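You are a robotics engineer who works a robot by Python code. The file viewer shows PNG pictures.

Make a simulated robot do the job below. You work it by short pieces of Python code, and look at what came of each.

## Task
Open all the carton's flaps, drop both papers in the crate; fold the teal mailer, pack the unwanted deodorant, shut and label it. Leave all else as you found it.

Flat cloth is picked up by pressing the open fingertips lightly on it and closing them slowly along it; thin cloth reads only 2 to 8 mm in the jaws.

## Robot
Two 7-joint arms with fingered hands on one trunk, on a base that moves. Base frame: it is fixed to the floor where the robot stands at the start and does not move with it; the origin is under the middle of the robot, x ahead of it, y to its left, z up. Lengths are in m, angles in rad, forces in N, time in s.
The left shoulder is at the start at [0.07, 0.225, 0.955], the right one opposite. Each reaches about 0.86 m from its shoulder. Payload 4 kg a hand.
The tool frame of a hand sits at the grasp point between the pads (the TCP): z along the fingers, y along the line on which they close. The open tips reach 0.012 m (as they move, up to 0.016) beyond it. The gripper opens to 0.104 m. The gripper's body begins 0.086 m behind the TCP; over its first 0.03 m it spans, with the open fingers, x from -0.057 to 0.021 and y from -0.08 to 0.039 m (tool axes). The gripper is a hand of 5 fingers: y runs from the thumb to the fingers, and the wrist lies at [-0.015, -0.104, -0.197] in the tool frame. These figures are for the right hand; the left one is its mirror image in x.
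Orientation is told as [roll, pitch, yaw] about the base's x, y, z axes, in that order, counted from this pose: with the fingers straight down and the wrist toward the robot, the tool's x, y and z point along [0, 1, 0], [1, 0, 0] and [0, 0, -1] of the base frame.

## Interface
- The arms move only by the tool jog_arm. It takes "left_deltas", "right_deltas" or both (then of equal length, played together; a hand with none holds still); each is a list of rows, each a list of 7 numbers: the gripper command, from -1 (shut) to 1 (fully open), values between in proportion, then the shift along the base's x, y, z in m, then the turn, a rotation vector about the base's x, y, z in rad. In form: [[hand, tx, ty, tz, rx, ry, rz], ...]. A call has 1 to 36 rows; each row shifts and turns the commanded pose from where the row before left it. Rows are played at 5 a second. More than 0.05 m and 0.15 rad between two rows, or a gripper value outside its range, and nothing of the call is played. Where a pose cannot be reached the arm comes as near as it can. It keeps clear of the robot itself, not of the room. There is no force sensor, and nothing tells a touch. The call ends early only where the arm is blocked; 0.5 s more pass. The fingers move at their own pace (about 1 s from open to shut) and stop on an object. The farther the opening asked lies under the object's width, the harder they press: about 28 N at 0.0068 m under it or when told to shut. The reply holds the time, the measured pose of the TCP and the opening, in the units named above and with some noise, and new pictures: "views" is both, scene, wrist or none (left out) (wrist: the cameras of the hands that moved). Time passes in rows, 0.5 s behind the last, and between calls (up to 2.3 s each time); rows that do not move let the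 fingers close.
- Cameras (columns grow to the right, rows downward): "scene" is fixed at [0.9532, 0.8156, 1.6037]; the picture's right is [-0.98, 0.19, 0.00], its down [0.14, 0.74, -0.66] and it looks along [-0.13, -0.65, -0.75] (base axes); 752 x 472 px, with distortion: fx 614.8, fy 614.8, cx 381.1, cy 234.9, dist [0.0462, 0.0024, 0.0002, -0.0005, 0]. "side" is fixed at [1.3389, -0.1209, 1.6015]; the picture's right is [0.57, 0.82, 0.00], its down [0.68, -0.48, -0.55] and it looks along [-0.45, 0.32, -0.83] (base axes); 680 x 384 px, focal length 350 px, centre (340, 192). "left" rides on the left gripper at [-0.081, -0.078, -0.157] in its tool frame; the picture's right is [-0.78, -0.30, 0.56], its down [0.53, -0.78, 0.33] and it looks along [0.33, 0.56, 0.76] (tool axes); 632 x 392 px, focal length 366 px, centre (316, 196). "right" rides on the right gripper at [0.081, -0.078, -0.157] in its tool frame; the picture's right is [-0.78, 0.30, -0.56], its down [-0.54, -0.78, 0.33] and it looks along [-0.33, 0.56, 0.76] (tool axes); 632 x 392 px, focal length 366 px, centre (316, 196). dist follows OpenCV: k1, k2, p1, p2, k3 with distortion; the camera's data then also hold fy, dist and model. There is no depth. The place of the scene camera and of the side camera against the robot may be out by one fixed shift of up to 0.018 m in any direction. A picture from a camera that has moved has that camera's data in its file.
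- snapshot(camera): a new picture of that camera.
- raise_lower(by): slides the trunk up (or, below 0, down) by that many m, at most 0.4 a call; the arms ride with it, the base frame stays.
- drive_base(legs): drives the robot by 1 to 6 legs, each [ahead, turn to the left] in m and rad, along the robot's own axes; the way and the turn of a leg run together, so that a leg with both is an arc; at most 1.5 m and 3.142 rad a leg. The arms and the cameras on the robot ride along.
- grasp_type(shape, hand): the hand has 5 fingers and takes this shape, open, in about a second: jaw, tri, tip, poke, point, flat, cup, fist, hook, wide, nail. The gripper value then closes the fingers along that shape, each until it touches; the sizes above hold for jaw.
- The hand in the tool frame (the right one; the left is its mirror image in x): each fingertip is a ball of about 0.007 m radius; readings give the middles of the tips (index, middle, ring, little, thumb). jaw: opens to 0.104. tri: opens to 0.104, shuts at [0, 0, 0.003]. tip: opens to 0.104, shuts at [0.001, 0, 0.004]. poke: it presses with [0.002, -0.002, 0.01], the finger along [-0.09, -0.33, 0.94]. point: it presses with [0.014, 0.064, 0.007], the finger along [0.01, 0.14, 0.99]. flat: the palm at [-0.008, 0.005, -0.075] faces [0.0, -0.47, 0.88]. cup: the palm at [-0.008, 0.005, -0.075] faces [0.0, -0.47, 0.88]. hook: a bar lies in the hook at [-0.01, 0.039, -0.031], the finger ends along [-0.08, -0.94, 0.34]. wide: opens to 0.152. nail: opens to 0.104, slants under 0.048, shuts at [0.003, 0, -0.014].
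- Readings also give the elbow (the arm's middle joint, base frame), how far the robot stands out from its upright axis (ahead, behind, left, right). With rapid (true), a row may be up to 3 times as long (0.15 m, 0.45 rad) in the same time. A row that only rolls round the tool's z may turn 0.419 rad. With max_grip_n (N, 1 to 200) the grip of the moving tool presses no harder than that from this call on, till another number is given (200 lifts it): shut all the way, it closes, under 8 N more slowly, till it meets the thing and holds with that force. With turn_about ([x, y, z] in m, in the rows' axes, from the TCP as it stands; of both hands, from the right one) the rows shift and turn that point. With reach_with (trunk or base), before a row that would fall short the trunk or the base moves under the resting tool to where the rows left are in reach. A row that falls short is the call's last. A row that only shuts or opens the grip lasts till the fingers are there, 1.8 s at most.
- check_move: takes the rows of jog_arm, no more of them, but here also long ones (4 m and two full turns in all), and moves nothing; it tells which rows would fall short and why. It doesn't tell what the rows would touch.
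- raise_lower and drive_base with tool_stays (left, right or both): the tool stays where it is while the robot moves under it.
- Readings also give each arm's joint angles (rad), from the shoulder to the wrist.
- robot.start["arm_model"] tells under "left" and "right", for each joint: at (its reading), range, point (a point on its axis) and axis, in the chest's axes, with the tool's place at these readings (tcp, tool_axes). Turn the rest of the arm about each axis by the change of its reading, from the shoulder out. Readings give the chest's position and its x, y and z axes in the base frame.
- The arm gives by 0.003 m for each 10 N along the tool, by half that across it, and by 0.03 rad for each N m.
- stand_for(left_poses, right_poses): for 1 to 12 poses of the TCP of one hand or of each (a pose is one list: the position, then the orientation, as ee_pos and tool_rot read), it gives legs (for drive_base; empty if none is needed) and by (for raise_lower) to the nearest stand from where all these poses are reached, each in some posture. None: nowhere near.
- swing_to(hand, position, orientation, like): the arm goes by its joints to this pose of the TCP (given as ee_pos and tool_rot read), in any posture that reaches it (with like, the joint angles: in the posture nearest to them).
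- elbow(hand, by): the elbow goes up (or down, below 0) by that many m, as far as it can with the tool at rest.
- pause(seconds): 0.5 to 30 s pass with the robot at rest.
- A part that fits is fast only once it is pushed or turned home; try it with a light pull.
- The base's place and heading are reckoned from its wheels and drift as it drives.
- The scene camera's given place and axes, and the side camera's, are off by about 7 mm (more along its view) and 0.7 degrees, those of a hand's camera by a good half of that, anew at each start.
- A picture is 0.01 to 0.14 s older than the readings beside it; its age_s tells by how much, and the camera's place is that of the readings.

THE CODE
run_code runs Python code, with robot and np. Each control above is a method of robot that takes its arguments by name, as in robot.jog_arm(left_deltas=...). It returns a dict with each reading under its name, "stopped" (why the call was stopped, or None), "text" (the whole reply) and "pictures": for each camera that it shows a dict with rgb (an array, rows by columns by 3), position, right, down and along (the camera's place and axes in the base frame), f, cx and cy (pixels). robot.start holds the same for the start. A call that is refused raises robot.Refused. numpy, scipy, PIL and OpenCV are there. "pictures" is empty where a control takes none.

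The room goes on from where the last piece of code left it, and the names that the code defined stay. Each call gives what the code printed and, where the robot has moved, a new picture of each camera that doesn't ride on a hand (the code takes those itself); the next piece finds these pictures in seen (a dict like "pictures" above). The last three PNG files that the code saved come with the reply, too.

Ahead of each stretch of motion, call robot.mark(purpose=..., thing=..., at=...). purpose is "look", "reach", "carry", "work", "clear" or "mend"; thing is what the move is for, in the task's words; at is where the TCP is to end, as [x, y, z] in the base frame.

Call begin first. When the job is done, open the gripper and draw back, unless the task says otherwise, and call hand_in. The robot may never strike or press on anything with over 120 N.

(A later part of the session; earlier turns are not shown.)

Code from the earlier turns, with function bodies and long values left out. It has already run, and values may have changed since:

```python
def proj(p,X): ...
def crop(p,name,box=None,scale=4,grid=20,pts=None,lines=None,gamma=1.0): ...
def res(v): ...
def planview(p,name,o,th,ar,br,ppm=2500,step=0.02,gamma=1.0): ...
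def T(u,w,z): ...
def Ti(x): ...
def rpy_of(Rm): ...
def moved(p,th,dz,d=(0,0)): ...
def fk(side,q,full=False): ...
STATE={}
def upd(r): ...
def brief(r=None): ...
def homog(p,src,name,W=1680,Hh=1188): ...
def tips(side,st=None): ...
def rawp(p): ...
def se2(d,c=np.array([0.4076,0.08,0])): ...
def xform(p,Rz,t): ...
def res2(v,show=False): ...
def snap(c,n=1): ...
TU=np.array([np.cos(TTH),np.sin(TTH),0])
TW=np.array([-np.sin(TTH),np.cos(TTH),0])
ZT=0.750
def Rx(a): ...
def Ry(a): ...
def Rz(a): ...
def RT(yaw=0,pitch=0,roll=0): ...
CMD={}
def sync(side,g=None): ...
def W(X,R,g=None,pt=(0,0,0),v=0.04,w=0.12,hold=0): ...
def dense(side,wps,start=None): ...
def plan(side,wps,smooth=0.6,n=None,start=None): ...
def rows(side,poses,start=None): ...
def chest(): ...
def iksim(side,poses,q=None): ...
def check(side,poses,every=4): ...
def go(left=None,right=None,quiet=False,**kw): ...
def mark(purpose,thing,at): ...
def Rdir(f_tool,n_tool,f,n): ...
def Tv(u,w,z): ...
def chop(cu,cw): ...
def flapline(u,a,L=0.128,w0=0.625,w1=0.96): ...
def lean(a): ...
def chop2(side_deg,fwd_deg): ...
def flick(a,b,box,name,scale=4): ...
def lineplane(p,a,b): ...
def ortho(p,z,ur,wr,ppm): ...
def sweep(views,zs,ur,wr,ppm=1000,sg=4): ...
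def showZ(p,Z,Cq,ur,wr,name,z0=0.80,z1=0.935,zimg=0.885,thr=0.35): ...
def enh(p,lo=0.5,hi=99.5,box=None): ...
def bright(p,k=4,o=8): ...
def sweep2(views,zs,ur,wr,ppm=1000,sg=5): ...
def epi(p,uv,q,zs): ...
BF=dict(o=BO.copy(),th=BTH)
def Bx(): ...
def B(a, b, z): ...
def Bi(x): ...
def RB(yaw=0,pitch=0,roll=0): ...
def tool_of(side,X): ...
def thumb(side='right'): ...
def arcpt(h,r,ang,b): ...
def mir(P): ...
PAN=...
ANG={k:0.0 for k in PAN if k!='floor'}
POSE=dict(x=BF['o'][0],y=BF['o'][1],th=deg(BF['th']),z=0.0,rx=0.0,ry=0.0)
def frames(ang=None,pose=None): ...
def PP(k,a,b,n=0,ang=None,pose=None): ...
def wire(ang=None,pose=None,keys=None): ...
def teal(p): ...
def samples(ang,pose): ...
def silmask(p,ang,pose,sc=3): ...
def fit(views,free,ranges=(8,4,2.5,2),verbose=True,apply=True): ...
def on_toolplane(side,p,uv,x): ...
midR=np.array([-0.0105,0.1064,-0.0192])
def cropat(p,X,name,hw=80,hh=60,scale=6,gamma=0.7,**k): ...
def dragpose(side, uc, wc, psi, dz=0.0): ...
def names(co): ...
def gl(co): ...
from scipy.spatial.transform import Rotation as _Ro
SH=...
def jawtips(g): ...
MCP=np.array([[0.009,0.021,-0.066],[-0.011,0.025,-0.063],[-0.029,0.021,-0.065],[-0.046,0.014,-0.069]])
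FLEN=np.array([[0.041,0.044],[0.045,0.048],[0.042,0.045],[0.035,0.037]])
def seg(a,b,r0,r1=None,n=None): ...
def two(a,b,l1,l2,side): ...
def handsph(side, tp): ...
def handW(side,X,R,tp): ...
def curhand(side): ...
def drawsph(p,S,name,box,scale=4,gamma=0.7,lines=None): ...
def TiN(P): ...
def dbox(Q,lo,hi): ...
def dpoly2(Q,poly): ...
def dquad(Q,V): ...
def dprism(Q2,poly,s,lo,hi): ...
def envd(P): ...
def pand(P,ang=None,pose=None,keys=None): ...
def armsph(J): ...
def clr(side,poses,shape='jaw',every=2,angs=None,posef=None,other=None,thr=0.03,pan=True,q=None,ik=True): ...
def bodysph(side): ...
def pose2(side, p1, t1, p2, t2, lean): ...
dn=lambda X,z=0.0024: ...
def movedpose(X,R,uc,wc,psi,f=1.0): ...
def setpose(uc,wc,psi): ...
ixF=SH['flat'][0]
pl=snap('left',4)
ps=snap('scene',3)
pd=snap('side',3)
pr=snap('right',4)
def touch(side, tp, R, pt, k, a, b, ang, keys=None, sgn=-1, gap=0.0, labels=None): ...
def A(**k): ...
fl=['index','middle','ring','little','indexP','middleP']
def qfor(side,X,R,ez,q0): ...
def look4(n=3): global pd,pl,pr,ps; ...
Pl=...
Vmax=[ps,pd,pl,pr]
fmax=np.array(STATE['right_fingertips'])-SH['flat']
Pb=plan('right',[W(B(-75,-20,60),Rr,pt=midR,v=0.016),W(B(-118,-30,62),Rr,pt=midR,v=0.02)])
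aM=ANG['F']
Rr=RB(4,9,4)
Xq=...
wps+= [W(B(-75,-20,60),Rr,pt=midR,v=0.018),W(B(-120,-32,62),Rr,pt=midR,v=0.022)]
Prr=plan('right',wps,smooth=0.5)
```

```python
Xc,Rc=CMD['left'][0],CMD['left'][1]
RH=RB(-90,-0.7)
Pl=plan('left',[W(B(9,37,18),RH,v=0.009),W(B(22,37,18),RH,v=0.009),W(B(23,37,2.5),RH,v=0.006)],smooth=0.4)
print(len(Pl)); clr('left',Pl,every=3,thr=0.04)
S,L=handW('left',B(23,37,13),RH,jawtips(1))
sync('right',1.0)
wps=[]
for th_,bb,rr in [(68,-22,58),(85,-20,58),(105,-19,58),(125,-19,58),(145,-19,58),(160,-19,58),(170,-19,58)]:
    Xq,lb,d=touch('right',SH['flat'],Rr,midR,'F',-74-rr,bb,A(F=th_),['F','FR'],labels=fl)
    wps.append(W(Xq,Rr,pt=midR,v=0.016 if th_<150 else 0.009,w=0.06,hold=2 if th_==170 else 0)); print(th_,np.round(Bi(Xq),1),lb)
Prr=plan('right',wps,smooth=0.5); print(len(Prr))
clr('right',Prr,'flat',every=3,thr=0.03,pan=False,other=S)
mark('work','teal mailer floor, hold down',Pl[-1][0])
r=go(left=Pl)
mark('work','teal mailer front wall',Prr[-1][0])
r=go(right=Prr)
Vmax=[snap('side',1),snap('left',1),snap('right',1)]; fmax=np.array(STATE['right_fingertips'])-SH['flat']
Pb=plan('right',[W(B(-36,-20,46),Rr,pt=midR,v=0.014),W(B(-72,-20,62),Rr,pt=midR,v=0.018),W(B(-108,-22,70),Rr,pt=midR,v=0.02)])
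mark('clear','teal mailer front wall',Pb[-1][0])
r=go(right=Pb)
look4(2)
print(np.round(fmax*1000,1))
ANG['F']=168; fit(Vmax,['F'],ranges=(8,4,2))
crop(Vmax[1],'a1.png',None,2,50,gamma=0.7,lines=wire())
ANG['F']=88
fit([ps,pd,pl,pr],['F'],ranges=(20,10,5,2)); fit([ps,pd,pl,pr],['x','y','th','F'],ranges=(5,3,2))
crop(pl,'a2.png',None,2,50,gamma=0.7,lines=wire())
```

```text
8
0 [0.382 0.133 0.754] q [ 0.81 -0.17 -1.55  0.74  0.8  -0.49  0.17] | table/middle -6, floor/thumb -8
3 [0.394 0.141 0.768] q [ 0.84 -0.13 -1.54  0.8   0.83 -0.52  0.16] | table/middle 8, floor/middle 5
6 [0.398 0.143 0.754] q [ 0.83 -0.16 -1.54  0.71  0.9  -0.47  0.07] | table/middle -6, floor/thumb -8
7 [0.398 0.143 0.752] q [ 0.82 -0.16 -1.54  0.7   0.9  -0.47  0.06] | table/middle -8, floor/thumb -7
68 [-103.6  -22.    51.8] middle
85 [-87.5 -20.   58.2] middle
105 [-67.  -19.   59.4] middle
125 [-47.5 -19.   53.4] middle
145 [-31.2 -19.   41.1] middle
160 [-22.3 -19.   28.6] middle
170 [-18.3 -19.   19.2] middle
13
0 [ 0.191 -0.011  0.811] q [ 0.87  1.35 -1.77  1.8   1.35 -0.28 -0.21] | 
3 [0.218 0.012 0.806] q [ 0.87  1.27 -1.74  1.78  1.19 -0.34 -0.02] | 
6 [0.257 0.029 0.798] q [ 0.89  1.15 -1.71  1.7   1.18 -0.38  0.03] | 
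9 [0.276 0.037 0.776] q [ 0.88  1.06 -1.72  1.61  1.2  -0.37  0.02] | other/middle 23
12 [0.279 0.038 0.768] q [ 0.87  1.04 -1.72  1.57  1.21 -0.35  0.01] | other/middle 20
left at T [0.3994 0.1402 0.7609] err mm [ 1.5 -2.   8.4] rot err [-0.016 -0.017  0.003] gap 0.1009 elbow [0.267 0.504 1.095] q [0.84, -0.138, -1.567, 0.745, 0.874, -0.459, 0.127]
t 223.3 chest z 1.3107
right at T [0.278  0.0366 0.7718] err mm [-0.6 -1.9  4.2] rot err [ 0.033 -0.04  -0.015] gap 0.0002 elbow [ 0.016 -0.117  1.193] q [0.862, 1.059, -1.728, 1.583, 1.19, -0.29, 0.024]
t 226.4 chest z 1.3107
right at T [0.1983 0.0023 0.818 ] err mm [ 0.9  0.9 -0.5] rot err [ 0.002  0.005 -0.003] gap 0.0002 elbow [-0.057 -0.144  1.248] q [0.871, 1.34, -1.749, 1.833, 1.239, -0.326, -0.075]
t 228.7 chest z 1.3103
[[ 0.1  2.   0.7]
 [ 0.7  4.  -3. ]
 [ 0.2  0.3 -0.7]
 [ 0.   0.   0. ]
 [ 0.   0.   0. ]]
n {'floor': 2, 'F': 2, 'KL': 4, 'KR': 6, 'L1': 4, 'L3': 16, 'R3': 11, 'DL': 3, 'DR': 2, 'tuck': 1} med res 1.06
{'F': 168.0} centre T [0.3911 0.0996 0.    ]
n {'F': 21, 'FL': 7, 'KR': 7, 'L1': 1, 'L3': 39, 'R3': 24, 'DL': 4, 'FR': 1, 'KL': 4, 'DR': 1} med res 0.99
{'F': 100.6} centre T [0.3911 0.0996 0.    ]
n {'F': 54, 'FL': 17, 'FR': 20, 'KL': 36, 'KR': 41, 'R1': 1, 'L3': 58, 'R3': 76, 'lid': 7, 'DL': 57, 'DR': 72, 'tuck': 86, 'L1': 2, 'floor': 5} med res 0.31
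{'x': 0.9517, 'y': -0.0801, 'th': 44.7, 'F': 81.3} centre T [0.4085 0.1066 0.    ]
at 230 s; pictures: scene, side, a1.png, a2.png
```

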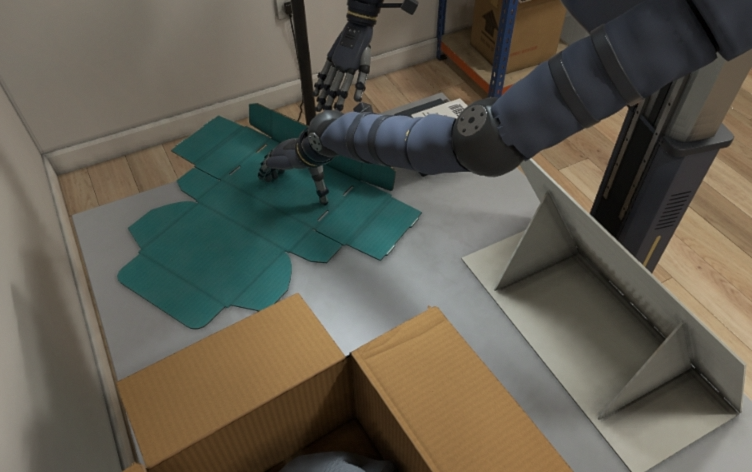

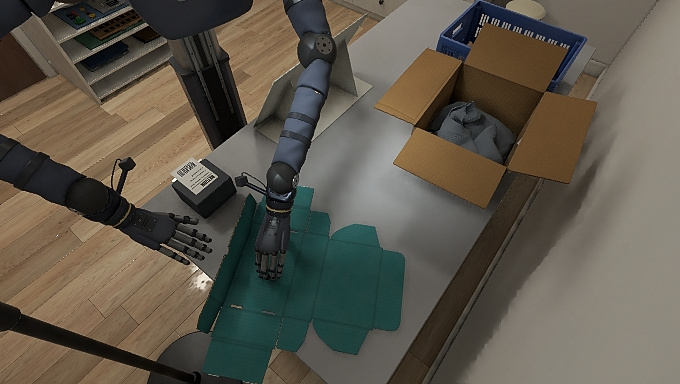

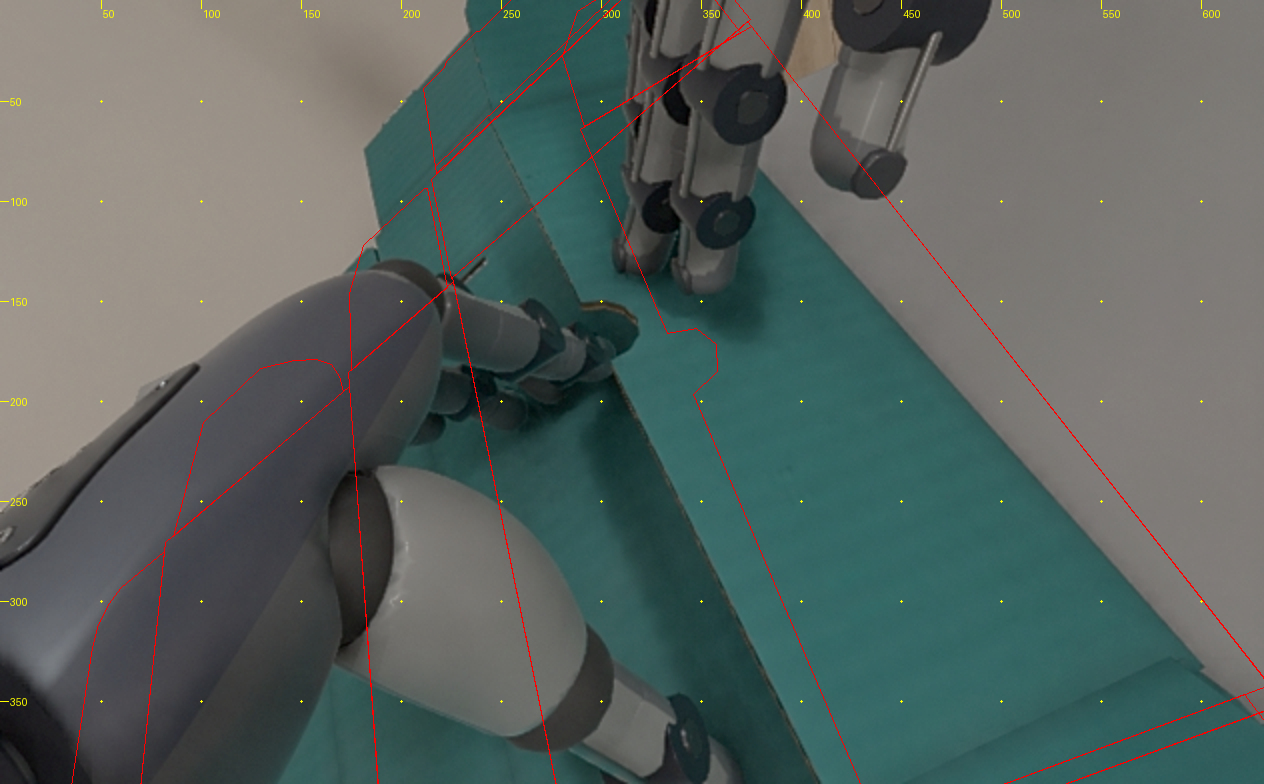

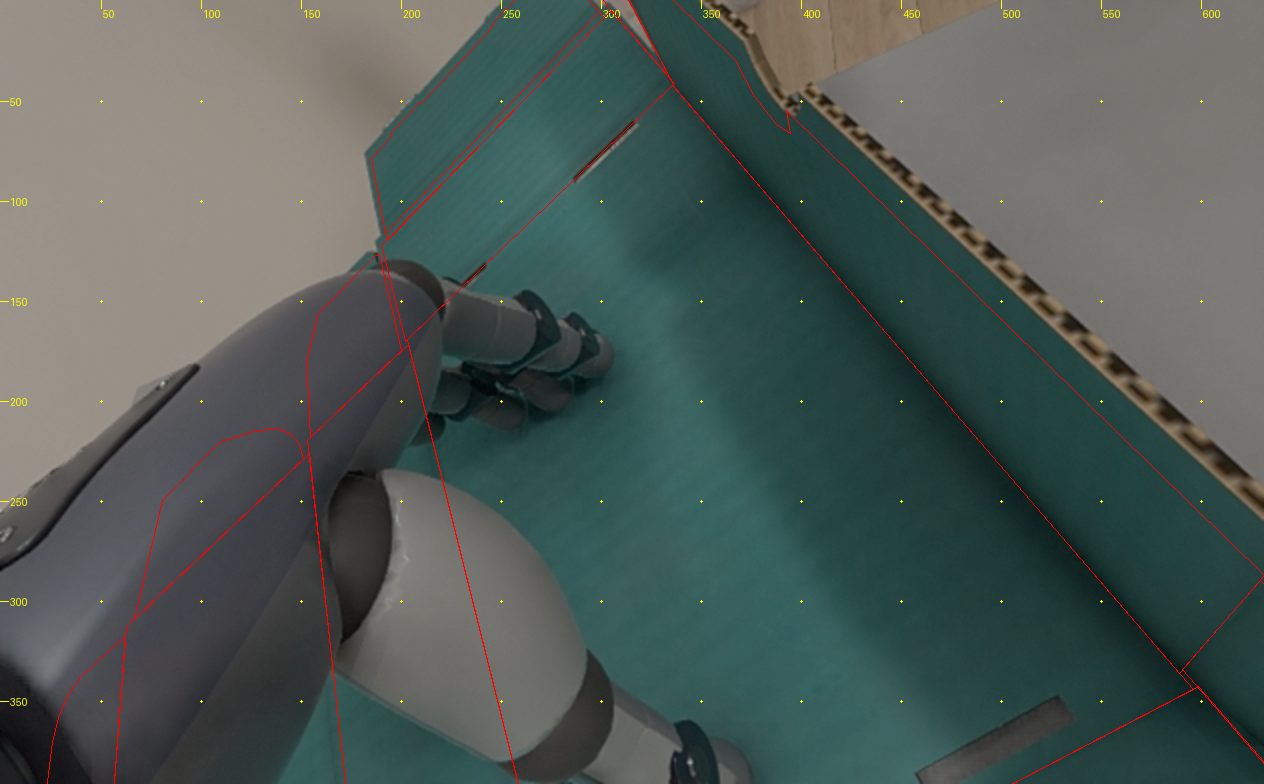

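```python
look4(3)
ANG['F']=77
fit([ps,pd,pl,pr],['x','y','th','F'],ranges=(6,4,2,2))
fit([ps,pd,pl,pr],['x','y','th','F','FL','FR'],ranges=(3,2))
aR=dict(ANG); pR=dict(POSE)
crop(pl,'a2.png',None,2,50,gamma=0.7,lines=wire())
crop(pr,'a3.png',None,2,50,gamma=0.7,lines=wire())
ANG['F']=152; fit(Vmax,['F'],ranges=(10,6,3,2))
crop(Vmax[1],'a1.png',None,2,50,gamma=0.7,lines=wire())
ANG.update(aR); POSE.update(pR)
print('tips B L',np.round([Bi(t) for t in tips('left')],1), STATE['left_fingertips']);print('tips B R',np.round([Bi(t) for t in tips('right')],1))
e_=np.array(STATE['left_ee_pos'])-CMD['left'][0]; print(np.round([e_@TU*1e3,e_@TW*1e3,e_[2]*1e3],1))
```

```text
n {'F': 79, 'FL': 19, 'FR': 25, 'KL': 36, 'KR': 38, 'R1': 2, 'L3': 57, 'R3': 83, 'lid': 8, 'DL': 57, 'DR': 69, 'tuck': 86, 'L1': 1, 'floor': 3} med res 0.33
{'x': 0.9518, 'y': -0.0801, 'th': 44.8, 'F': 78.6} centre T [0.4086 0.1066 0.    ]
n {'F': 82, 'FL': 27, 'FR': 27, 'KL': 36, 'KR': 41, 'R1': 2, 'L3': 57, 'R3': 84, 'lid': 7, 'DL': 57, 'DR': 69, 'tuck': 86, 'L1': 2, 'floor': 9} med res 0.37
{'x': 0.952, 'y': -0.0802, 'th': 44.8, 'F': 78.6, 'FL': -3.6, 'FR': -3.3} centre T [0.4088 0.1064 0.    ]
n {'F': 22, 'KL': 18, 'KR': 22, 'L3': 21, 'R3': 48, 'lid': 5, 'DL': 30, 'DR': 46, 'tuck': 43, 'R1': 1, 'floor': 20} med res 0.31
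{'F': 90.2} centre T [0.4088 0.1064 0.    ]
tips B L [[ -1.5 -24.9  12.7]
 [ 15.3 -27.3  11.1]
 [ 31.8 -29.3  15.5]
 [ 47.7 -27.1  34.5]
 [ 16.1  91.5   9.2]] [[-0.0063, 0.0584, 0.0026], [0.0106, 0.059, 0.0043], [0.0273, 0.0595, 0.0], [0.043, 0.0564, -0.0191], [-0.0006, -0.0592, 0.0019]]
tips B R [[-134.1   13.7   78.2]
 [-127.4   -8.6   68.7]
 [-136.4  -31.1   74.1]
 [-156.7  -53.2   87.6]
 [-170.1   41.6  108.2]]
[ 4.4 -2.3 10.7]
at 233 s; pictures: a2.png, a3.png, a1.png
```

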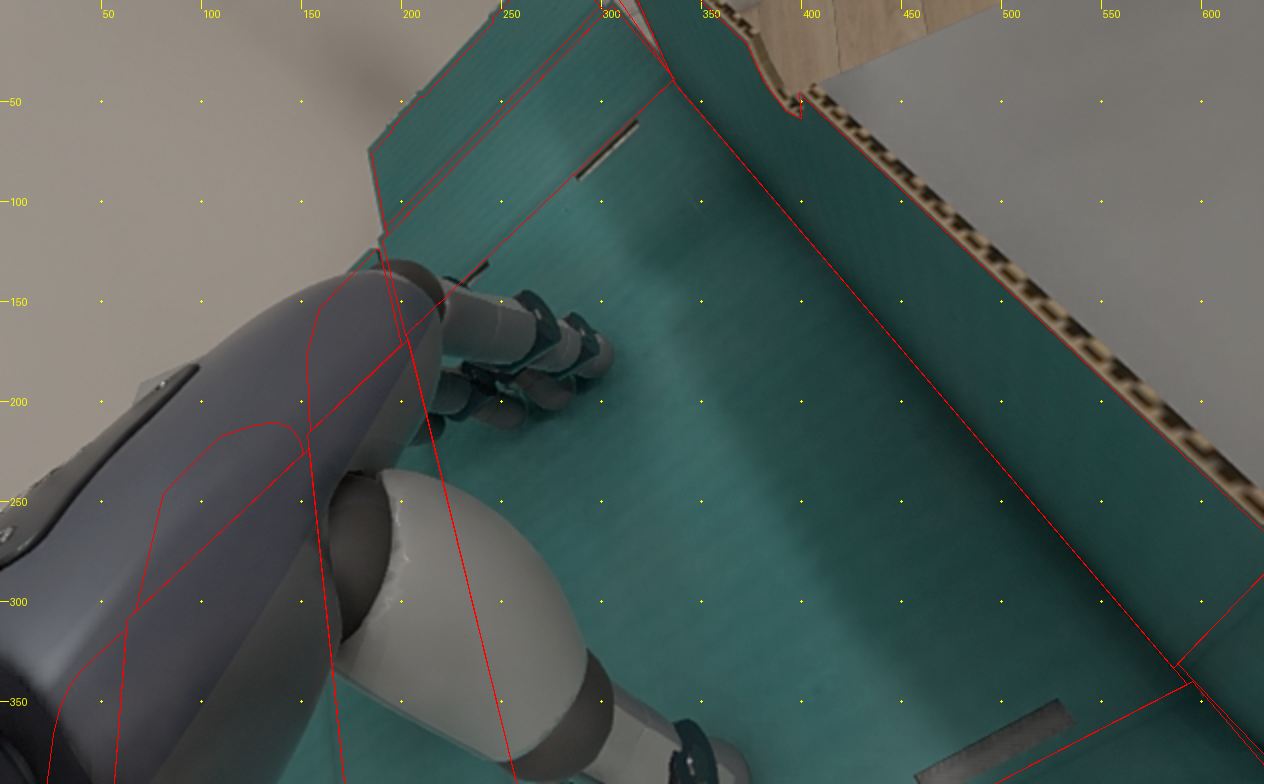

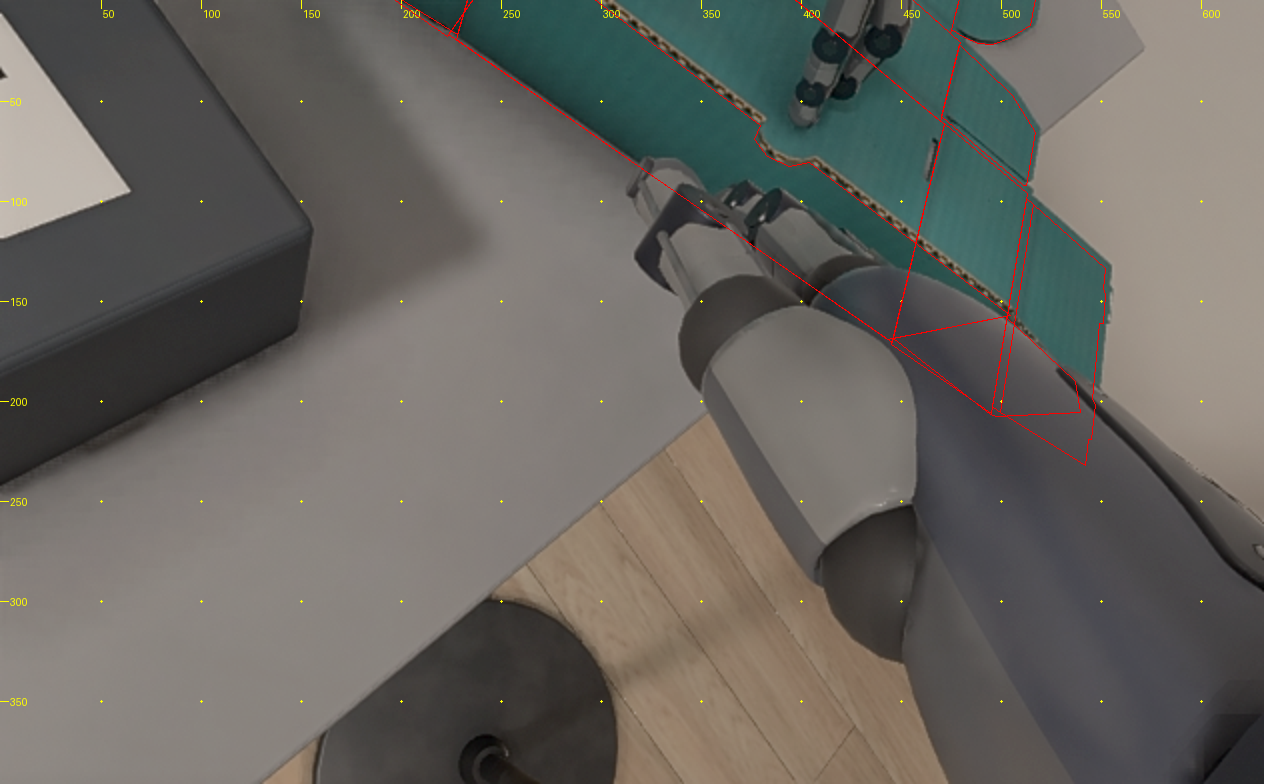

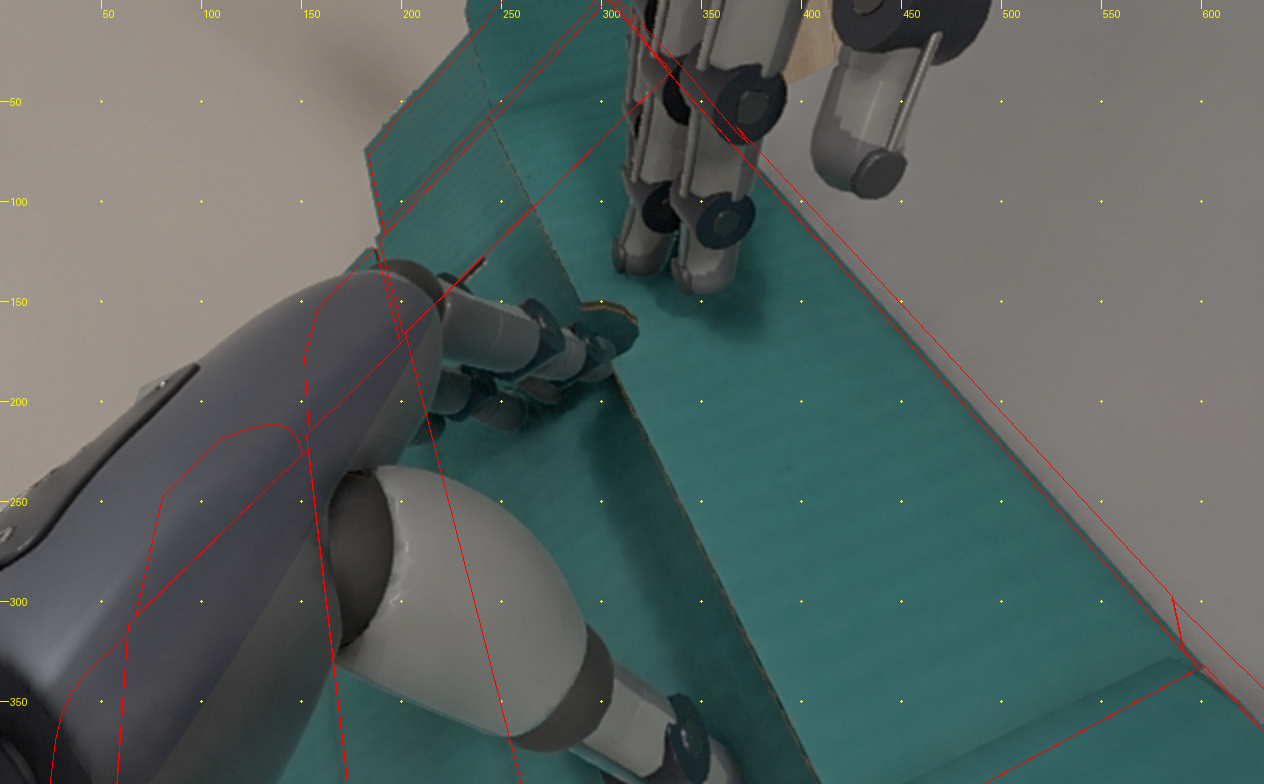

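```python
def angfit(p,k,a,b0,b1,pix,rng):
    best=None
    for t in rng:
        an=A(**{k:t}); L_=proj(p,np.array([PP(k,a,b,0,an) for b in np.linspace(b0,b1,200)]))
        e=np.mean([np.linalg.norm(L_-np.array(q),axis=1).min() for q in pix])
        if best is None or e<best[0]: best=(e,t)
    return best
print(angfit(Vmax[1],'F',-142,-113,113,[(410,391),(308,187),(289,149),(249,67)],np.arange(120,180,0.5)))
print(ANG)
ANG.update(FL=0,FR=0)
fit([ps,pd,pl,pr],['x','y','th','F'],ranges=(3,2))
```

```text
(np.float64(0.8010549691723894), np.float64(146.0))
{'F': np.float64(78.55067294035327), 'K': 0.0, 'FL': np.float64(-3.6193255221325558), 'FR': np.float64(-3.3260943595278873), 'KL': 0.0, 'KR': 0.0, 'L1': 0.0, 'R1': 0.0, 'L2': 0.0, 'R2': 0.0, 'L3': 0.0, 'R3': 0.0, 'lid': 0.0, 'DL': 0.0, 'DR': 0.0, 'tuck': 0.0}
n {'F': 82, 'FL': 21, 'FR': 25, 'KL': 36, 'KR': 40, 'R1': 2, 'L3': 57, 'R3': 83, 'lid': 7, 'DL': 57, 'DR': 69, 'tuck': 86, 'L1': 2, 'floor': 7} med res 0.35
{'x': 0.9518, 'y': -0.0801, 'th': 44.8, 'F': 78.6} centre T [0.4087 0.1066 0.    ]
at 233 s; pictures: none, as the robot has not moved
```

```python
Xc,Rc=CMD['left'][0],CMD['left'][1]
Pl=plan('left',[W(Xc+[0,0,-0.003],Rc,v=0.002)])
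sync('right',1.0)
wps=[]
for th_,bb,rr,pit in [(75,24,60,10),(92,25,59,14),(110,25,57,20),(128,25,55,26),(145,25,53,31),(160,25,51,35)]:
    Rr=RB(0,pit,3)
    Xq,lb,d=touch('right',SH['flat'],Rr,midR,'F',-74-rr,bb,A(F=th_),['F','FR'],labels=fl)
    wps.append(W(Xq,Rr,pt=midR,v=0.016 if th_<150 else 0.01,w=0.09,hold=1 if th_==160 else 0)); print(th_,np.round(Bi(Xq),1),lb)
wps=[W(B(-112,18,60),RB(0,9,3),pt=midR,v=0.02)]+wps
Prr=plan('right',wps,smooth=0.5); print(len(Prr))
clr('right',Prr,'flat',every=2,thr=0.04,pan=False,other=bodysph('left'))
```

```text
75 [-97.7  24.   57. ] middle
92 [-80.3  25.   60.5] middle
110 [-62.4  25.   57.6] middle
128 [-46.7  25.   49.6] middle
145 [-35.3  25.   38.3] middle
160 [-28.9  25.   26.3] middle
11
0 [0.199 0.005 0.817] q [ 0.87  1.33 -1.75  1.84  1.21 -0.33 -0.05] | 
2 [0.204 0.031 0.809] q [ 0.82  1.28 -1.71  1.86  0.98 -0.37  0.15] | 
4 [0.226 0.05  0.818] q [ 0.88  1.19 -1.68  1.87  0.99 -0.56  0.2 ] | 
6 [0.253 0.065 0.828] q [ 0.98  1.04 -1.67  1.81  1.09 -0.83  0.22] | 
8 [0.274 0.076 0.825] q [ 1.03  0.89 -1.68  1.67  1.17 -1.01  0.21] | other/ring 28
10 [0.28  0.079 0.822] q [ 1.04  0.84 -1.69  1.62  1.2  -1.06  0.2 ] | other/ring 25
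at 233 s; pictures: none, as the robot has not moved
```

```python
mark('work','teal mailer front wall',Prr[-1][0])
r=go(left=Pl,right=Prr)
Vmax=[snap('left',1),snap('side',1)]; fmax=np.array(STATE['right_fingertips'])-SH['flat']
Pb=plan('right',[W(B(-44,24,50),RB(0,33,3),pt=midR,v=0.014),W(B(-76,20,70),RB(0,28,3),pt=midR,v=0.018),W(B(-100,10,86),RB(0,24,3),pt=midR,v=0.02)])
mark('clear','teal mailer front wall',Pb[-1][0])
r=go(right=Pb)
look4(2)
print(np.round(fmax*1000,1))
ANG['F']=88
fit([ps,pd],['x','y','th'],ranges=(8,4,2)); fit([ps,pd,pl,pr],['x','y','th','F'],ranges=(8,5,3,2))
crop(Vmax[0],'a1.png',None,2,50,gamma=0.7,lines=wire(A(F=158)))
crop(pl,'a2.png',None,2,50,gamma=0.7,lines=wire())
crop(pr,'a3.png',None,2,50,gamma=0.7,lines=wire())
```

```text
left at T [0.3991 0.1398 0.762 ] err mm [ 1.3 -2.5 12.5] rot err [-0.006 -0.016  0.01 ] gap 0.0919 elbow [0.268 0.498 1.096] q [0.841, -0.155, -1.566, 0.71, 0.892, -0.459, 0.11]
right at T [0.2794 0.0804 0.8314] err mm [-0.6  1.2  9.3] rot err [ 0.023 -0.04  -0.006] gap 0.0002 elbow [ 0.087 -0.094  1.195] q [1.045, 0.864, -1.682, 1.656, 1.171, -1.028, 0.222]
t 235.6 chest z 1.3119
right at T [0.2188 0.029  0.8626] err mm [0.9 0.2 0.3] rot err [-0.005  0.002  0.006] gap 0.0002 elbow [-0.01  -0.139  1.238] q [1.002, 1.218, -1.66, 1.92, 1.157, -0.846, 0.115]
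t 238.8 chest z 1.3129
[[ 0.1  2.   0.7]
 [ 0.7 -7.6  6.7]
 [ 0.2  0.3 -0.7]
 [ 0.   0.   0. ]
 [ 0.   0.   0. ]]
n {'F': 52, 'FL': 11, 'FR': 11, 'KL': 36, 'KR': 36, 'R1': 1, 'L3': 56, 'R3': 74, 'lid': 6, 'DL': 57, 'DR': 60, 'tuck': 86, 'L1': 1} med res 0.33
{'x': 0.9516, 'y': -0.0803, 'th': 44.7} centre T [0.4083 0.1064 0.    ]
n {'F': 85, 'FL': 18, 'FR': 21, 'KL': 36, 'KR': 49, 'R1': 2, 'L3': 56, 'R3': 111, 'lid': 6, 'DL': 57, 'DR': 73, 'tuck': 86, 'L1': 4, 'floor': 9} med res 0.39
{'x': 0.9521, 'y': -0.0803, 'th': 44.8, 'F': 82.8} centre T [0.4089 0.1063 0.    ]
at 240 s; pictures: scene, side, a1.png, a2.png, a3.png
```

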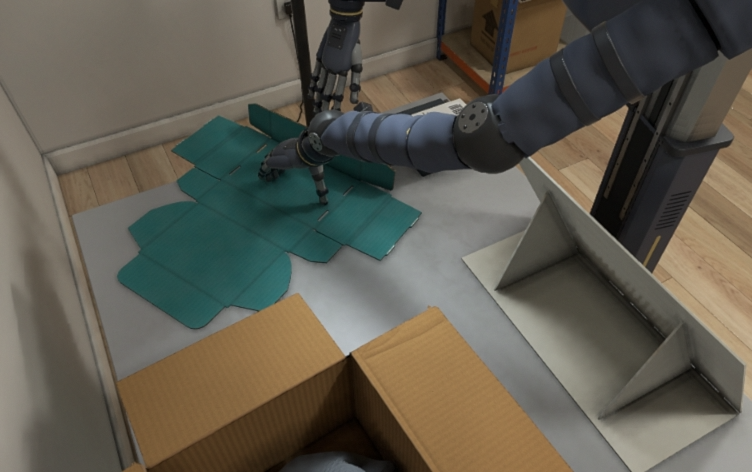

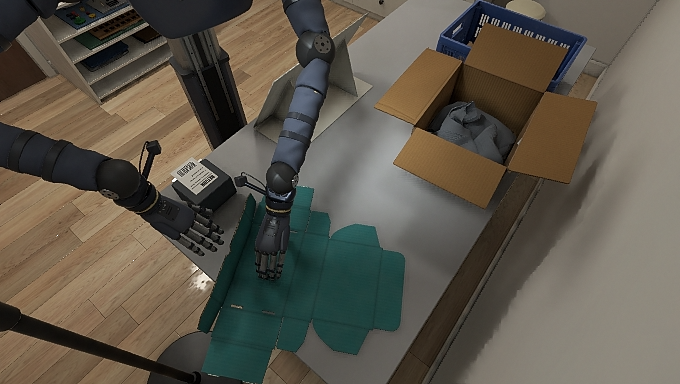

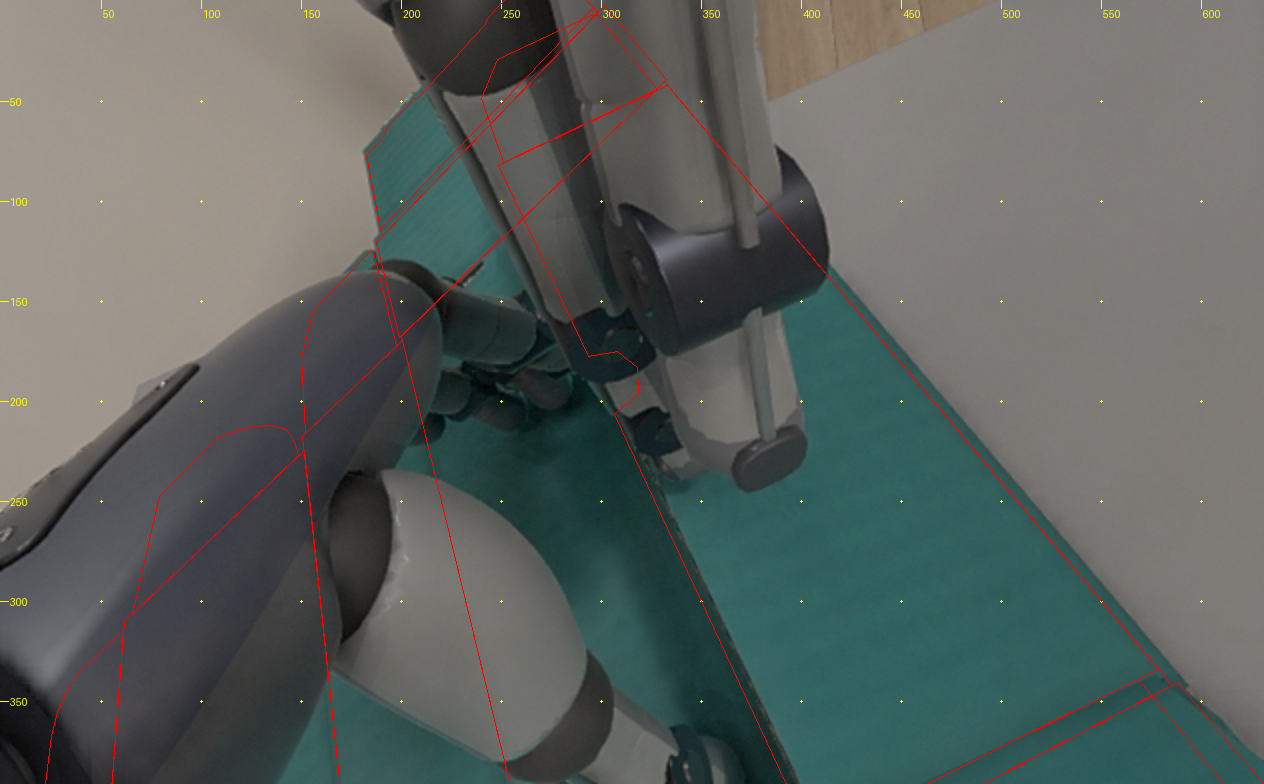

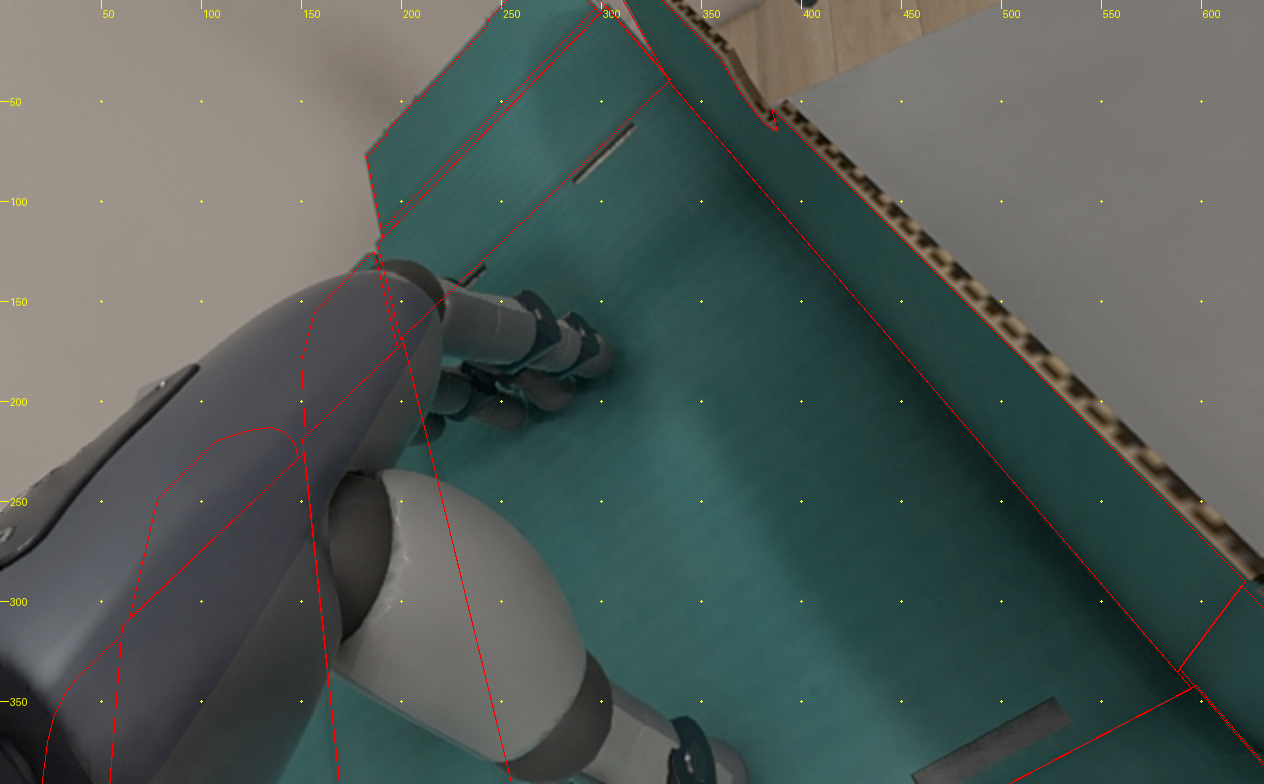

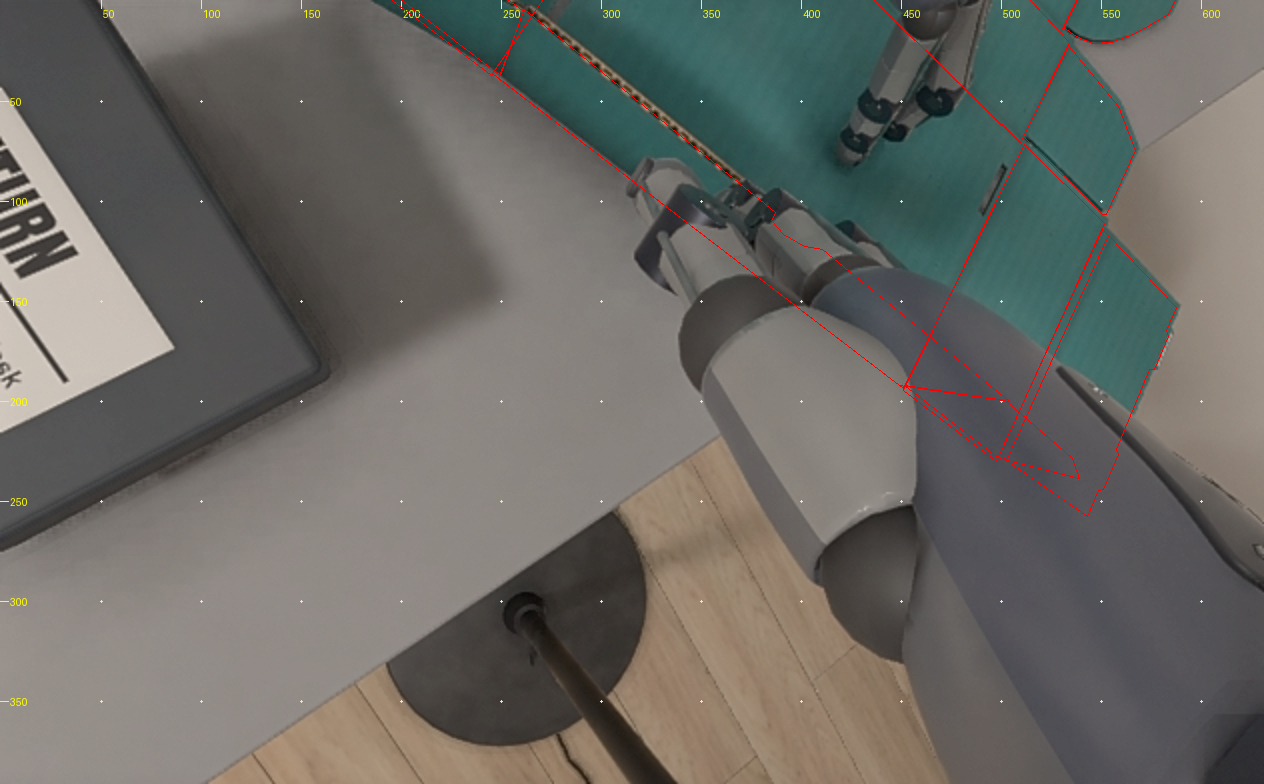

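```python
KEYS=list(PAN.keys())
HL={'F':226,'K':226,'FL':62,'FR':62,'KL':62,'KR':62,'L1':150,'R1':150,'L2':142,'R2':142,'L3':142,'R3':142,'lid':210,'DL':134,'DR':134,'tuck':200}
POLY={k:np.array(PAN[k][3],float) for k in KEYS}
def rod(ax,t):
    x,y=ax; c,s=np.cos(t),np.sin(t); C_=1-c
    return np.array([[c+x*x*C_,x*y*C_,y*s],[x*y*C_,c+y*y*C_,-x*s],[-y*s,x*s,c]])
def frm(an):
    # panel frames in blank coordinates (mm)
    Fr={'floor':(np.eye(3),np.array([0,0,1.2]))}
    for k in KEYS[1:]:
        par,h,ax,_=PAN[k]; Rp_,op=Fr[par]; Q=rod(ax,np.radians(an[k])); h=np.array([h[0],h[1],0.])
        Fr[k]=(Rp_@Q,op+Rp_@(h-Q@h))
    return Fr
print(np.round(frm(A(K=60,lid=20))['lid'][1]+frm(A(K=60,lid=20))['lid'][0]@[200,0,10],1),np.round(Bi(PP('lid',200,0,10,A(K=60,lid=20))),1))
PE={k:(POLY[k],np.roll(POLY[k],-1,0)-POLY[k]) for k in KEYS}
def closest(k,q):
    # q Nx3 in panel coords -> closest point on the mid-plane polygon
    a,e=PE[k]; d=q[:,None,:2]-a[None]; t=np.clip((d*e).sum(2)/(e*e).sum(1),0,1); c=a[None]+t[...,None]*e
    dd=((q[:,None,:2]-c)**2).sum(2); j=dd.argmin(1); cp=c[np.arange(len(q)),j]
    y=q[:,1:2]; cr=((a[None,:,1]>y)!=((a+e)[None,:,1]>y))&(q[:,0:1]<e[None,:,0]*(y-a[None,:,1])/(e[None,:,1]+1e-12)+a[None,:,0])
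    ins=cr.sum(1)%2==1; cp[ins]=q[ins,:2]
    return np.c_[cp,np.zeros(len(q))]
def edgepts(k,step=10):
    a,e=PE[k]; o_=[]
    for p_,d in zip(a,e):
        n=max(1,int(np.ceil(np.linalg.norm(d)/step)))
        o_+= [p_+d*i/n for i in range(n)]
    o_=np.array(o_); return np.c_[o_,np.zeros(len(o_))]
EP={k:edgepts(k) for k in KEYS}
def toB(S):
    c,s=np.cos(BF['th']),np.sin(BF['th']); d=S[:,:3]-BF['o']
    return np.c_[(d[:,0]*c+d[:,1]*s)*1e3,(-d[:,0]*s+d[:,1]*c)*1e3,(S[:,2]-ZT)*1e3,S[:,3]*1e3]
def anc(k):
    o_=[]
    while k!='floor': o_.append(k); k=PAN[k][0]
    return o_
ANC={k:anc(k) for k in KEYS}
KU=4.6e0  # unloading stiffness, N mm per rad per mm of crease, x1000
def restof(mx): return float(np.interp(mx,[-180,-57,-10,10,57,131,153,180],[-103,-25,0,0,25,66,83,103]))
class Sim:
    def __init__(s,ang,free,panels,pairs=(),mu=0.0,kc=8.0):
        s.an=dict(ang); s.rest=dict(ang); s.free=free; s.panels=panels; s.pairs=pairs; s.mu=mu; s.kc=kc; s.prev=None; s.Fprev=None; s.log=[]
    def contacts(s,Fr,S):
        C_=[]
        for k in s.panels:
            Rk,ok=Fr[k]; q=(S[:,:3]-ok)@Rk
            m=np.where(np.abs(q[:,2])<S[:,3]+1.2)[0]
            if len(m)==0: continue
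            cp=closest(k,q[m]); d=q[m]-cp; L_=np.linalg.norm(d,axis=1)+1e-9; pen=S[m,3]+1.2-L_
            for j in np.where(pen>0)[0]: C_.append((k,None,m[j],ok+Rk@cp[j],-Rk@d[j]/L_[j],pen[j],s.kc,cp[j]))
        for k1,k2,sg in s.pairs:   # edge points of k1 stay on side sg of k2
            P1=Fr[k1][1]+EP[k1]@Fr[k1][0].T; Rk,ok=Fr[k2]; q=(P1-ok)@Rk; h=sg*q[:,2]
            m=np.where((h<2.0)&(h>-5))[0]
            if len(m)==0: continue
            cp=closest(k2,q[m])
            for j in range(len(m)):
                if np.linalg.norm(cp[j,:2]-q[m[j],:2])<1e-6: C_.append((k1,k2,-1,P1[m[j]],sg*Rk[:,2],2.0-h[m[j]],s.kc*0.6,EP[k1][m[j]]))
        return C_
    def jac(s,Fr,k,P_):
        J=np.zeros((3,len(s.free)))
        if k is None: return J
        for i,f in enumerate(s.free):
            if f in ANC[k]:
                Rk,ok=Fr[f]; h=ok+Rk@np.array([*PAN[f][1],0.]); ax=Rk@np.array([*PAN[f][2],0.]); J[:,i]=np.cross(ax,P_-h)
        return J
    def step(s,S):
        kk=np.array([KU*HL[f] for f in s.free])
        for it in range(40):
            Fr=frm(s.an); C_=s.contacts(Fr,S)
            g=-kk*np.radians([s.an[f]-s.rest[f] for f in s.free]); Hh=np.diag(kk); out=[]
            for k,k2,j,P_,n,pen,kc,cp in C_:
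                J=s.jac(Fr,k,P_)-s.jac(Fr,k2,P_); Jn=n@J; f=kc*pen*n; g=g+kc*pen*Jn; Hh=Hh+kc*np.outer(Jn,Jn)
                if s.mu>0 and s.Fprev is not None:
                    Pp=s.Fprev[k][1]+s.Fprev[k][0]@cp; u=P_-Pp
                    if k2 is None: u=u-(S[j,:3]-s.prev[j,:3])
                    else: u=u-(P_-(s.Fprev[k2][1]+s.Fprev[k2][0]@((P_-Fr[k2][1])@Fr[k2][0])))
                    u=u-n*(u@n); c=s.mu*kc*pen/(np.linalg.norm(u)+0.08); Jt=J-np.outer(n,Jn)
                    g=g-c*(u@Jt); Hh=Hh+c*Jt.T@Jt; f=f-c*u
                out.append((k,k2,j,P_,f))
            d=np.degrees(np.linalg.solve(Hh,g)); m=np.abs(d).max(); d*=min(1,1.5/(m+1e-9))*(1 if it<6 else 0.5)
            for f,x in zip(s.free,d):
                s.an[f]+=x
            if m<0.02: break
        for f in s.free:
            r_=restof(s.an[f])
            if s.an[f]>s.rest[f] and r_>s.rest[f]: s.rest[f]=r_
            if s.an[f]<s.rest[f]-70: s.rest[f]=s.an[f]+70
        s.prev=S.copy(); s.Fprev=frm(s.an); s.out=out
def tpof(shape,g): return jawtips(g) if isinstance(shape,str) and shape=='jaw' else (SH[shape] if isinstance(shape,str) else (shape(g) if callable(shape) else shape))
def rehearse(sim,hands,sub=6,every=2):
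    # hands: list of (side,poses,shape)
    n=max(len(h[1]) for h in hands); prev=None; res=[]
    for i in range(n):
        cur=[];L=[]
        for side,P_,sh in hands:
            X,R,g=P_[min(i,len(P_)-1)]; S,l=handW(side,X,R,tpof(sh,g)); cur.append((toB(S),l))
        if prev is None: prev=[(h[1][0]) for h in hands]
        mv=max(np.linalg.norm(h[1][min(i,len(h[1])-1)][0]-p_[0])*1e3+120*np.linalg.norm(_Ro.from_matrix(h[1][min(i,len(h[1])-1)][1]@p_[1].T).as_rotvec())+26*abs(h[1][min(i,len(h[1])-1)][2]-p_[2]) for h,p_ in zip(hands,prev))
        ns=max(1,int(mv/2.5)+1)
        for j in range(1,ns+1):
            Ss=[];L=[]
            for (side,P_,sh),p_ in zip(hands,prev):
                X,R,g=P_[min(i,len(P_)-1)]; f=j/ns
                Rm_=_Ro.from_rotvec(f*_Ro.from_matrix(R@p_[1].T).as_rotvec()).as_matrix()@p_[1]
                S,l=handW(side,p_[0]+f*(X-p_[0]),Rm_,tpof(sh,p_[2]+f*(g-p_[2]))); Ss.append(toB(S)); L+= [side[0].upper()+x for x in l]
            S=np.concatenate(Ss)
            if sim.prev is not None and len(sim.prev)!=len(S): sim.prev=S.copy()
            sim.step(S)
        prev=[h[1][min(i,len(h[1])-1)] for h in hands]; res.append(dict(sim.an))
        if i%every==0 or i==n-1:
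            cs={}; Ft=np.zeros(3)
            for k,k2,j,P_,f in sim.out:
                key=k+'/'+(k2 or L[j]); cs[key]=cs.get(key,0)+f
                if k2 is None: Ft+=f
            print(i,' '.join('%s %.0f'%(f,sim.an[f]) for f in sim.free),'| F',np.round(Ft).astype(int),', '.join('%s %.0f'%(k,np.linalg.norm(v)) for k,v in cs.items() if np.linalg.norm(v)>0.3))
    print('rest',{f:round(sim.rest[f]) for f in sim.free})
    return res
# fixed sphere counts, so that spheres keep their identity
def handsph(side,tp):
    S=[];L=[]
    def add(s,l): S.append(s); L.extend([l]*len(s))
    for i,nm in enumerate(['index','middle','ring','little']):
        e=tp[i]-MCP[i]; dors=np.array([0,e[2],-e[1]])
        p=two(MCP[i],tp[i],FLEN[i,0],FLEN[i,1],dors)
        add(seg(MCP[i],p,0.010,0.009,9),nm+'P'); add(seg(p,tp[i],0.009,0.0072,13),nm)
        add(seg(np.array([-0.017+0.8*(MCP[i,0]+0.018),-0.035,-0.108]),MCP[i]+[0,-0.003,-0.003],0.018,0.012,8),'palm')
    tb=np.array([0.006,-0.03,-0.098])
    p=two(tb,tp[4],0.045,0.064,np.array([0.3,-1,0.]))
    add(seg(tb,p,0.018,0.014,6),'thumbP'); add(seg(p,tp[4],0.011,0.0078,16),'thumb')
    add(seg(np.array([-0.015,-0.045,-0.115]),np.array([-0.015,-0.104,-0.197]),0.03,0.04,6),'wrist')
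    add(np.array([[0.086,-0.086,-0.168,0.02]]),'cam'); add(seg(np.array([0.086,-0.086,-0.168]),np.array([0.01,-0.075,-0.155]),0.007,0.007,10),'cam')
    S=np.concatenate(S)
    if side=='left': S[:,0]*=-1
    return S,np.array(L)
print(ANG['F'],BF)
midL=midR*[-1,1,1]; ixFL=ixF*[-1,1,1]
for yaw,pit,rl in [(-70,17,0),(-150,20,0),(-150,20,15),(-150,20,-15)]:
    print(yaw,pit,rl,np.round([Bi(B(0,0,0)+RB(yaw,pit,rl)@(t*[-1,1,1]-midL)) for t in SH['flat']]).tolist())
```

```text
[108.2   0.  118.9] [108.2  -0.  118.9]
82.81892357066431 {'o': array([ 0.9521, -0.0803,  0.75  ]), 'th': np.float64(0.7812575755054127)}
-70 17 0 [[-24.0, 0.0, 9.0], [0.0, -0.0, 0.0], [19.0, 15.0, 7.0], [34.0, 38.0, 25.0], [-61.0, 20.0, 41.0]]
-150 20 0 [[-4.0, 23.0, 10.0], [-0.0, -0.0, 0.0], [18.0, -16.0, 7.0], [42.0, -27.0, 26.0], [7.0, 63.0, 43.0]]
-150 20 15 [[-3.0, 25.0, 4.0], [-0.0, -0.0, 0.0], [15.0, -15.0, 13.0], [36.0, -24.0, 37.0], [9.0, 70.0, 30.0]]
-150 20 -15 [[-5.0, 20.0, 15.0], [0.0, -0.0, 0.0], [19.0, -15.0, 2.0], [47.0, -28.0, 15.0], [8.0, 53.0, 55.0]]
at 240 s; pictures: none, as the robot has not moved
```

```python
Xc,Rc=CMD['left'][0],CMD['left'][1]
RW=RB(-70,15,0)
Xw=B(196,184,58)-RW@midL
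Pl=plan('left',[W(Xc+[0,0,0.03],Rc,v=0.014),W(Xw,RW,v=0.035)])
print(len(Pl)); clr('left',Pl,every=2,thr=0.05)
Pl2=plan('left',[W(B(198,183,11),RW,pt=midL,v=0.012)],start=Pl[-1])
clr('left',Pl2,'flat',every=3,thr=0.05,ik=False)
sync('right',1.0)
RP=RB(0,-6,0); bP=38
Prr=plan('right',[W(B(-86,bP,95),RP,g=-0.25,v=0.03),W(B(-80,bP,46),RP,v=0.015)])
print(len(Prr)); clr('right',Prr,every=2,thr=0.05)
def about(X,R,c,ax,d):
    Q=_Ro.from_rotvec(np.asarray(ax)*np.radians(d)).as_matrix(); return c+Q@(X-c),Q@R
def eB(): return B(1000,0,0)-B(0,0,0),B(0,1000,0)-B(0,0,0)
ea,eb=eB()
Xt,Rt=about(B(-79.6,bP,46),RP,B(-74,0,0.5),eb,-27)
print(np.round(Bi(Xt),1))
Pt=plan('right',[W(Xt,Rt,g=-1,v=0.01,w=0.07)],start=(Prr[-1][0],Prr[-1][1],-1))
clr('right',Pt,every=3,thr=0.05,pan=False,q=iksim('right',Prr)[-1][0])
```

```text
13
0 [0.398 0.143 0.751] q [ 0.83 -0.18 -1.57  0.65  0.96 -0.44  0.04] | table/thumb -9, floor/thumb -8
2 [0.399 0.145 0.773] q [ 0.86 -0.12 -1.57  0.8   0.87 -0.51  0.16] | 
4 [0.4   0.196 0.787] q [ 0.87  0.06 -1.55  1.08  0.73 -0.66  0.38] | 
6 [0.403 0.264 0.796] q [ 0.86  0.24 -1.53  1.31  0.67 -0.79  0.52] | 
8 [0.405 0.331 0.805] q [ 0.85  0.41 -1.51  1.48  0.66 -0.89  0.61] | 
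10 [0.407 0.398 0.813] q [ 0.85  0.57 -1.49  1.61  0.69 -0.96  0.67] | 
12 [0.408 0.425 0.817] q [ 0.85  0.63 -1.48  1.65  0.7  -0.98  0.68] | 
0 [0.408 0.425 0.816]  | 
3 [0.409 0.425 0.788]  | 
6 [0.41  0.425 0.77 ]  | table/middle 4
11
0 [0.221 0.031 0.862] q [ 1.    1.21 -1.66  1.91  1.16 -0.83  0.11] | 
2 [0.253 0.054 0.856] q [ 0.95  1.19 -1.64  1.91  1.05 -0.65  0.18] | 
4 [0.293 0.083 0.849] q [ 0.85  1.15 -1.59  1.87  0.83 -0.43  0.33] | 
6 [0.316 0.1   0.833] q [ 0.73  1.08 -1.5   1.8   0.63 -0.31  0.45] | 
8 [0.319 0.102 0.806] q [ 0.69  1.02 -1.49  1.71  0.59 -0.27  0.46] | 
10 [0.32  0.102 0.796] q [ 0.67  1.   -1.49  1.68  0.58 -0.25  0.46] | 
[-99.6  38.   38.5]
0 [0.32  0.102 0.796] q [ 0.66  1.01 -1.48  1.68  0.57 -0.24  0.46] | 
3 [0.314 0.099 0.793] q [ 0.4   1.02 -1.23  1.64  0.39 -0.05  0.5 ] | 
6 [0.307 0.095 0.79 ] q [ 0.15  0.97 -0.98  1.55  0.33  0.21  0.43] | 
9 [0.303 0.093 0.788] q [ 0.07  0.93 -0.91  1.48  0.33  0.37  0.38] | disp/cam 37
at 240 s; pictures: none, as the robot has not moved
```

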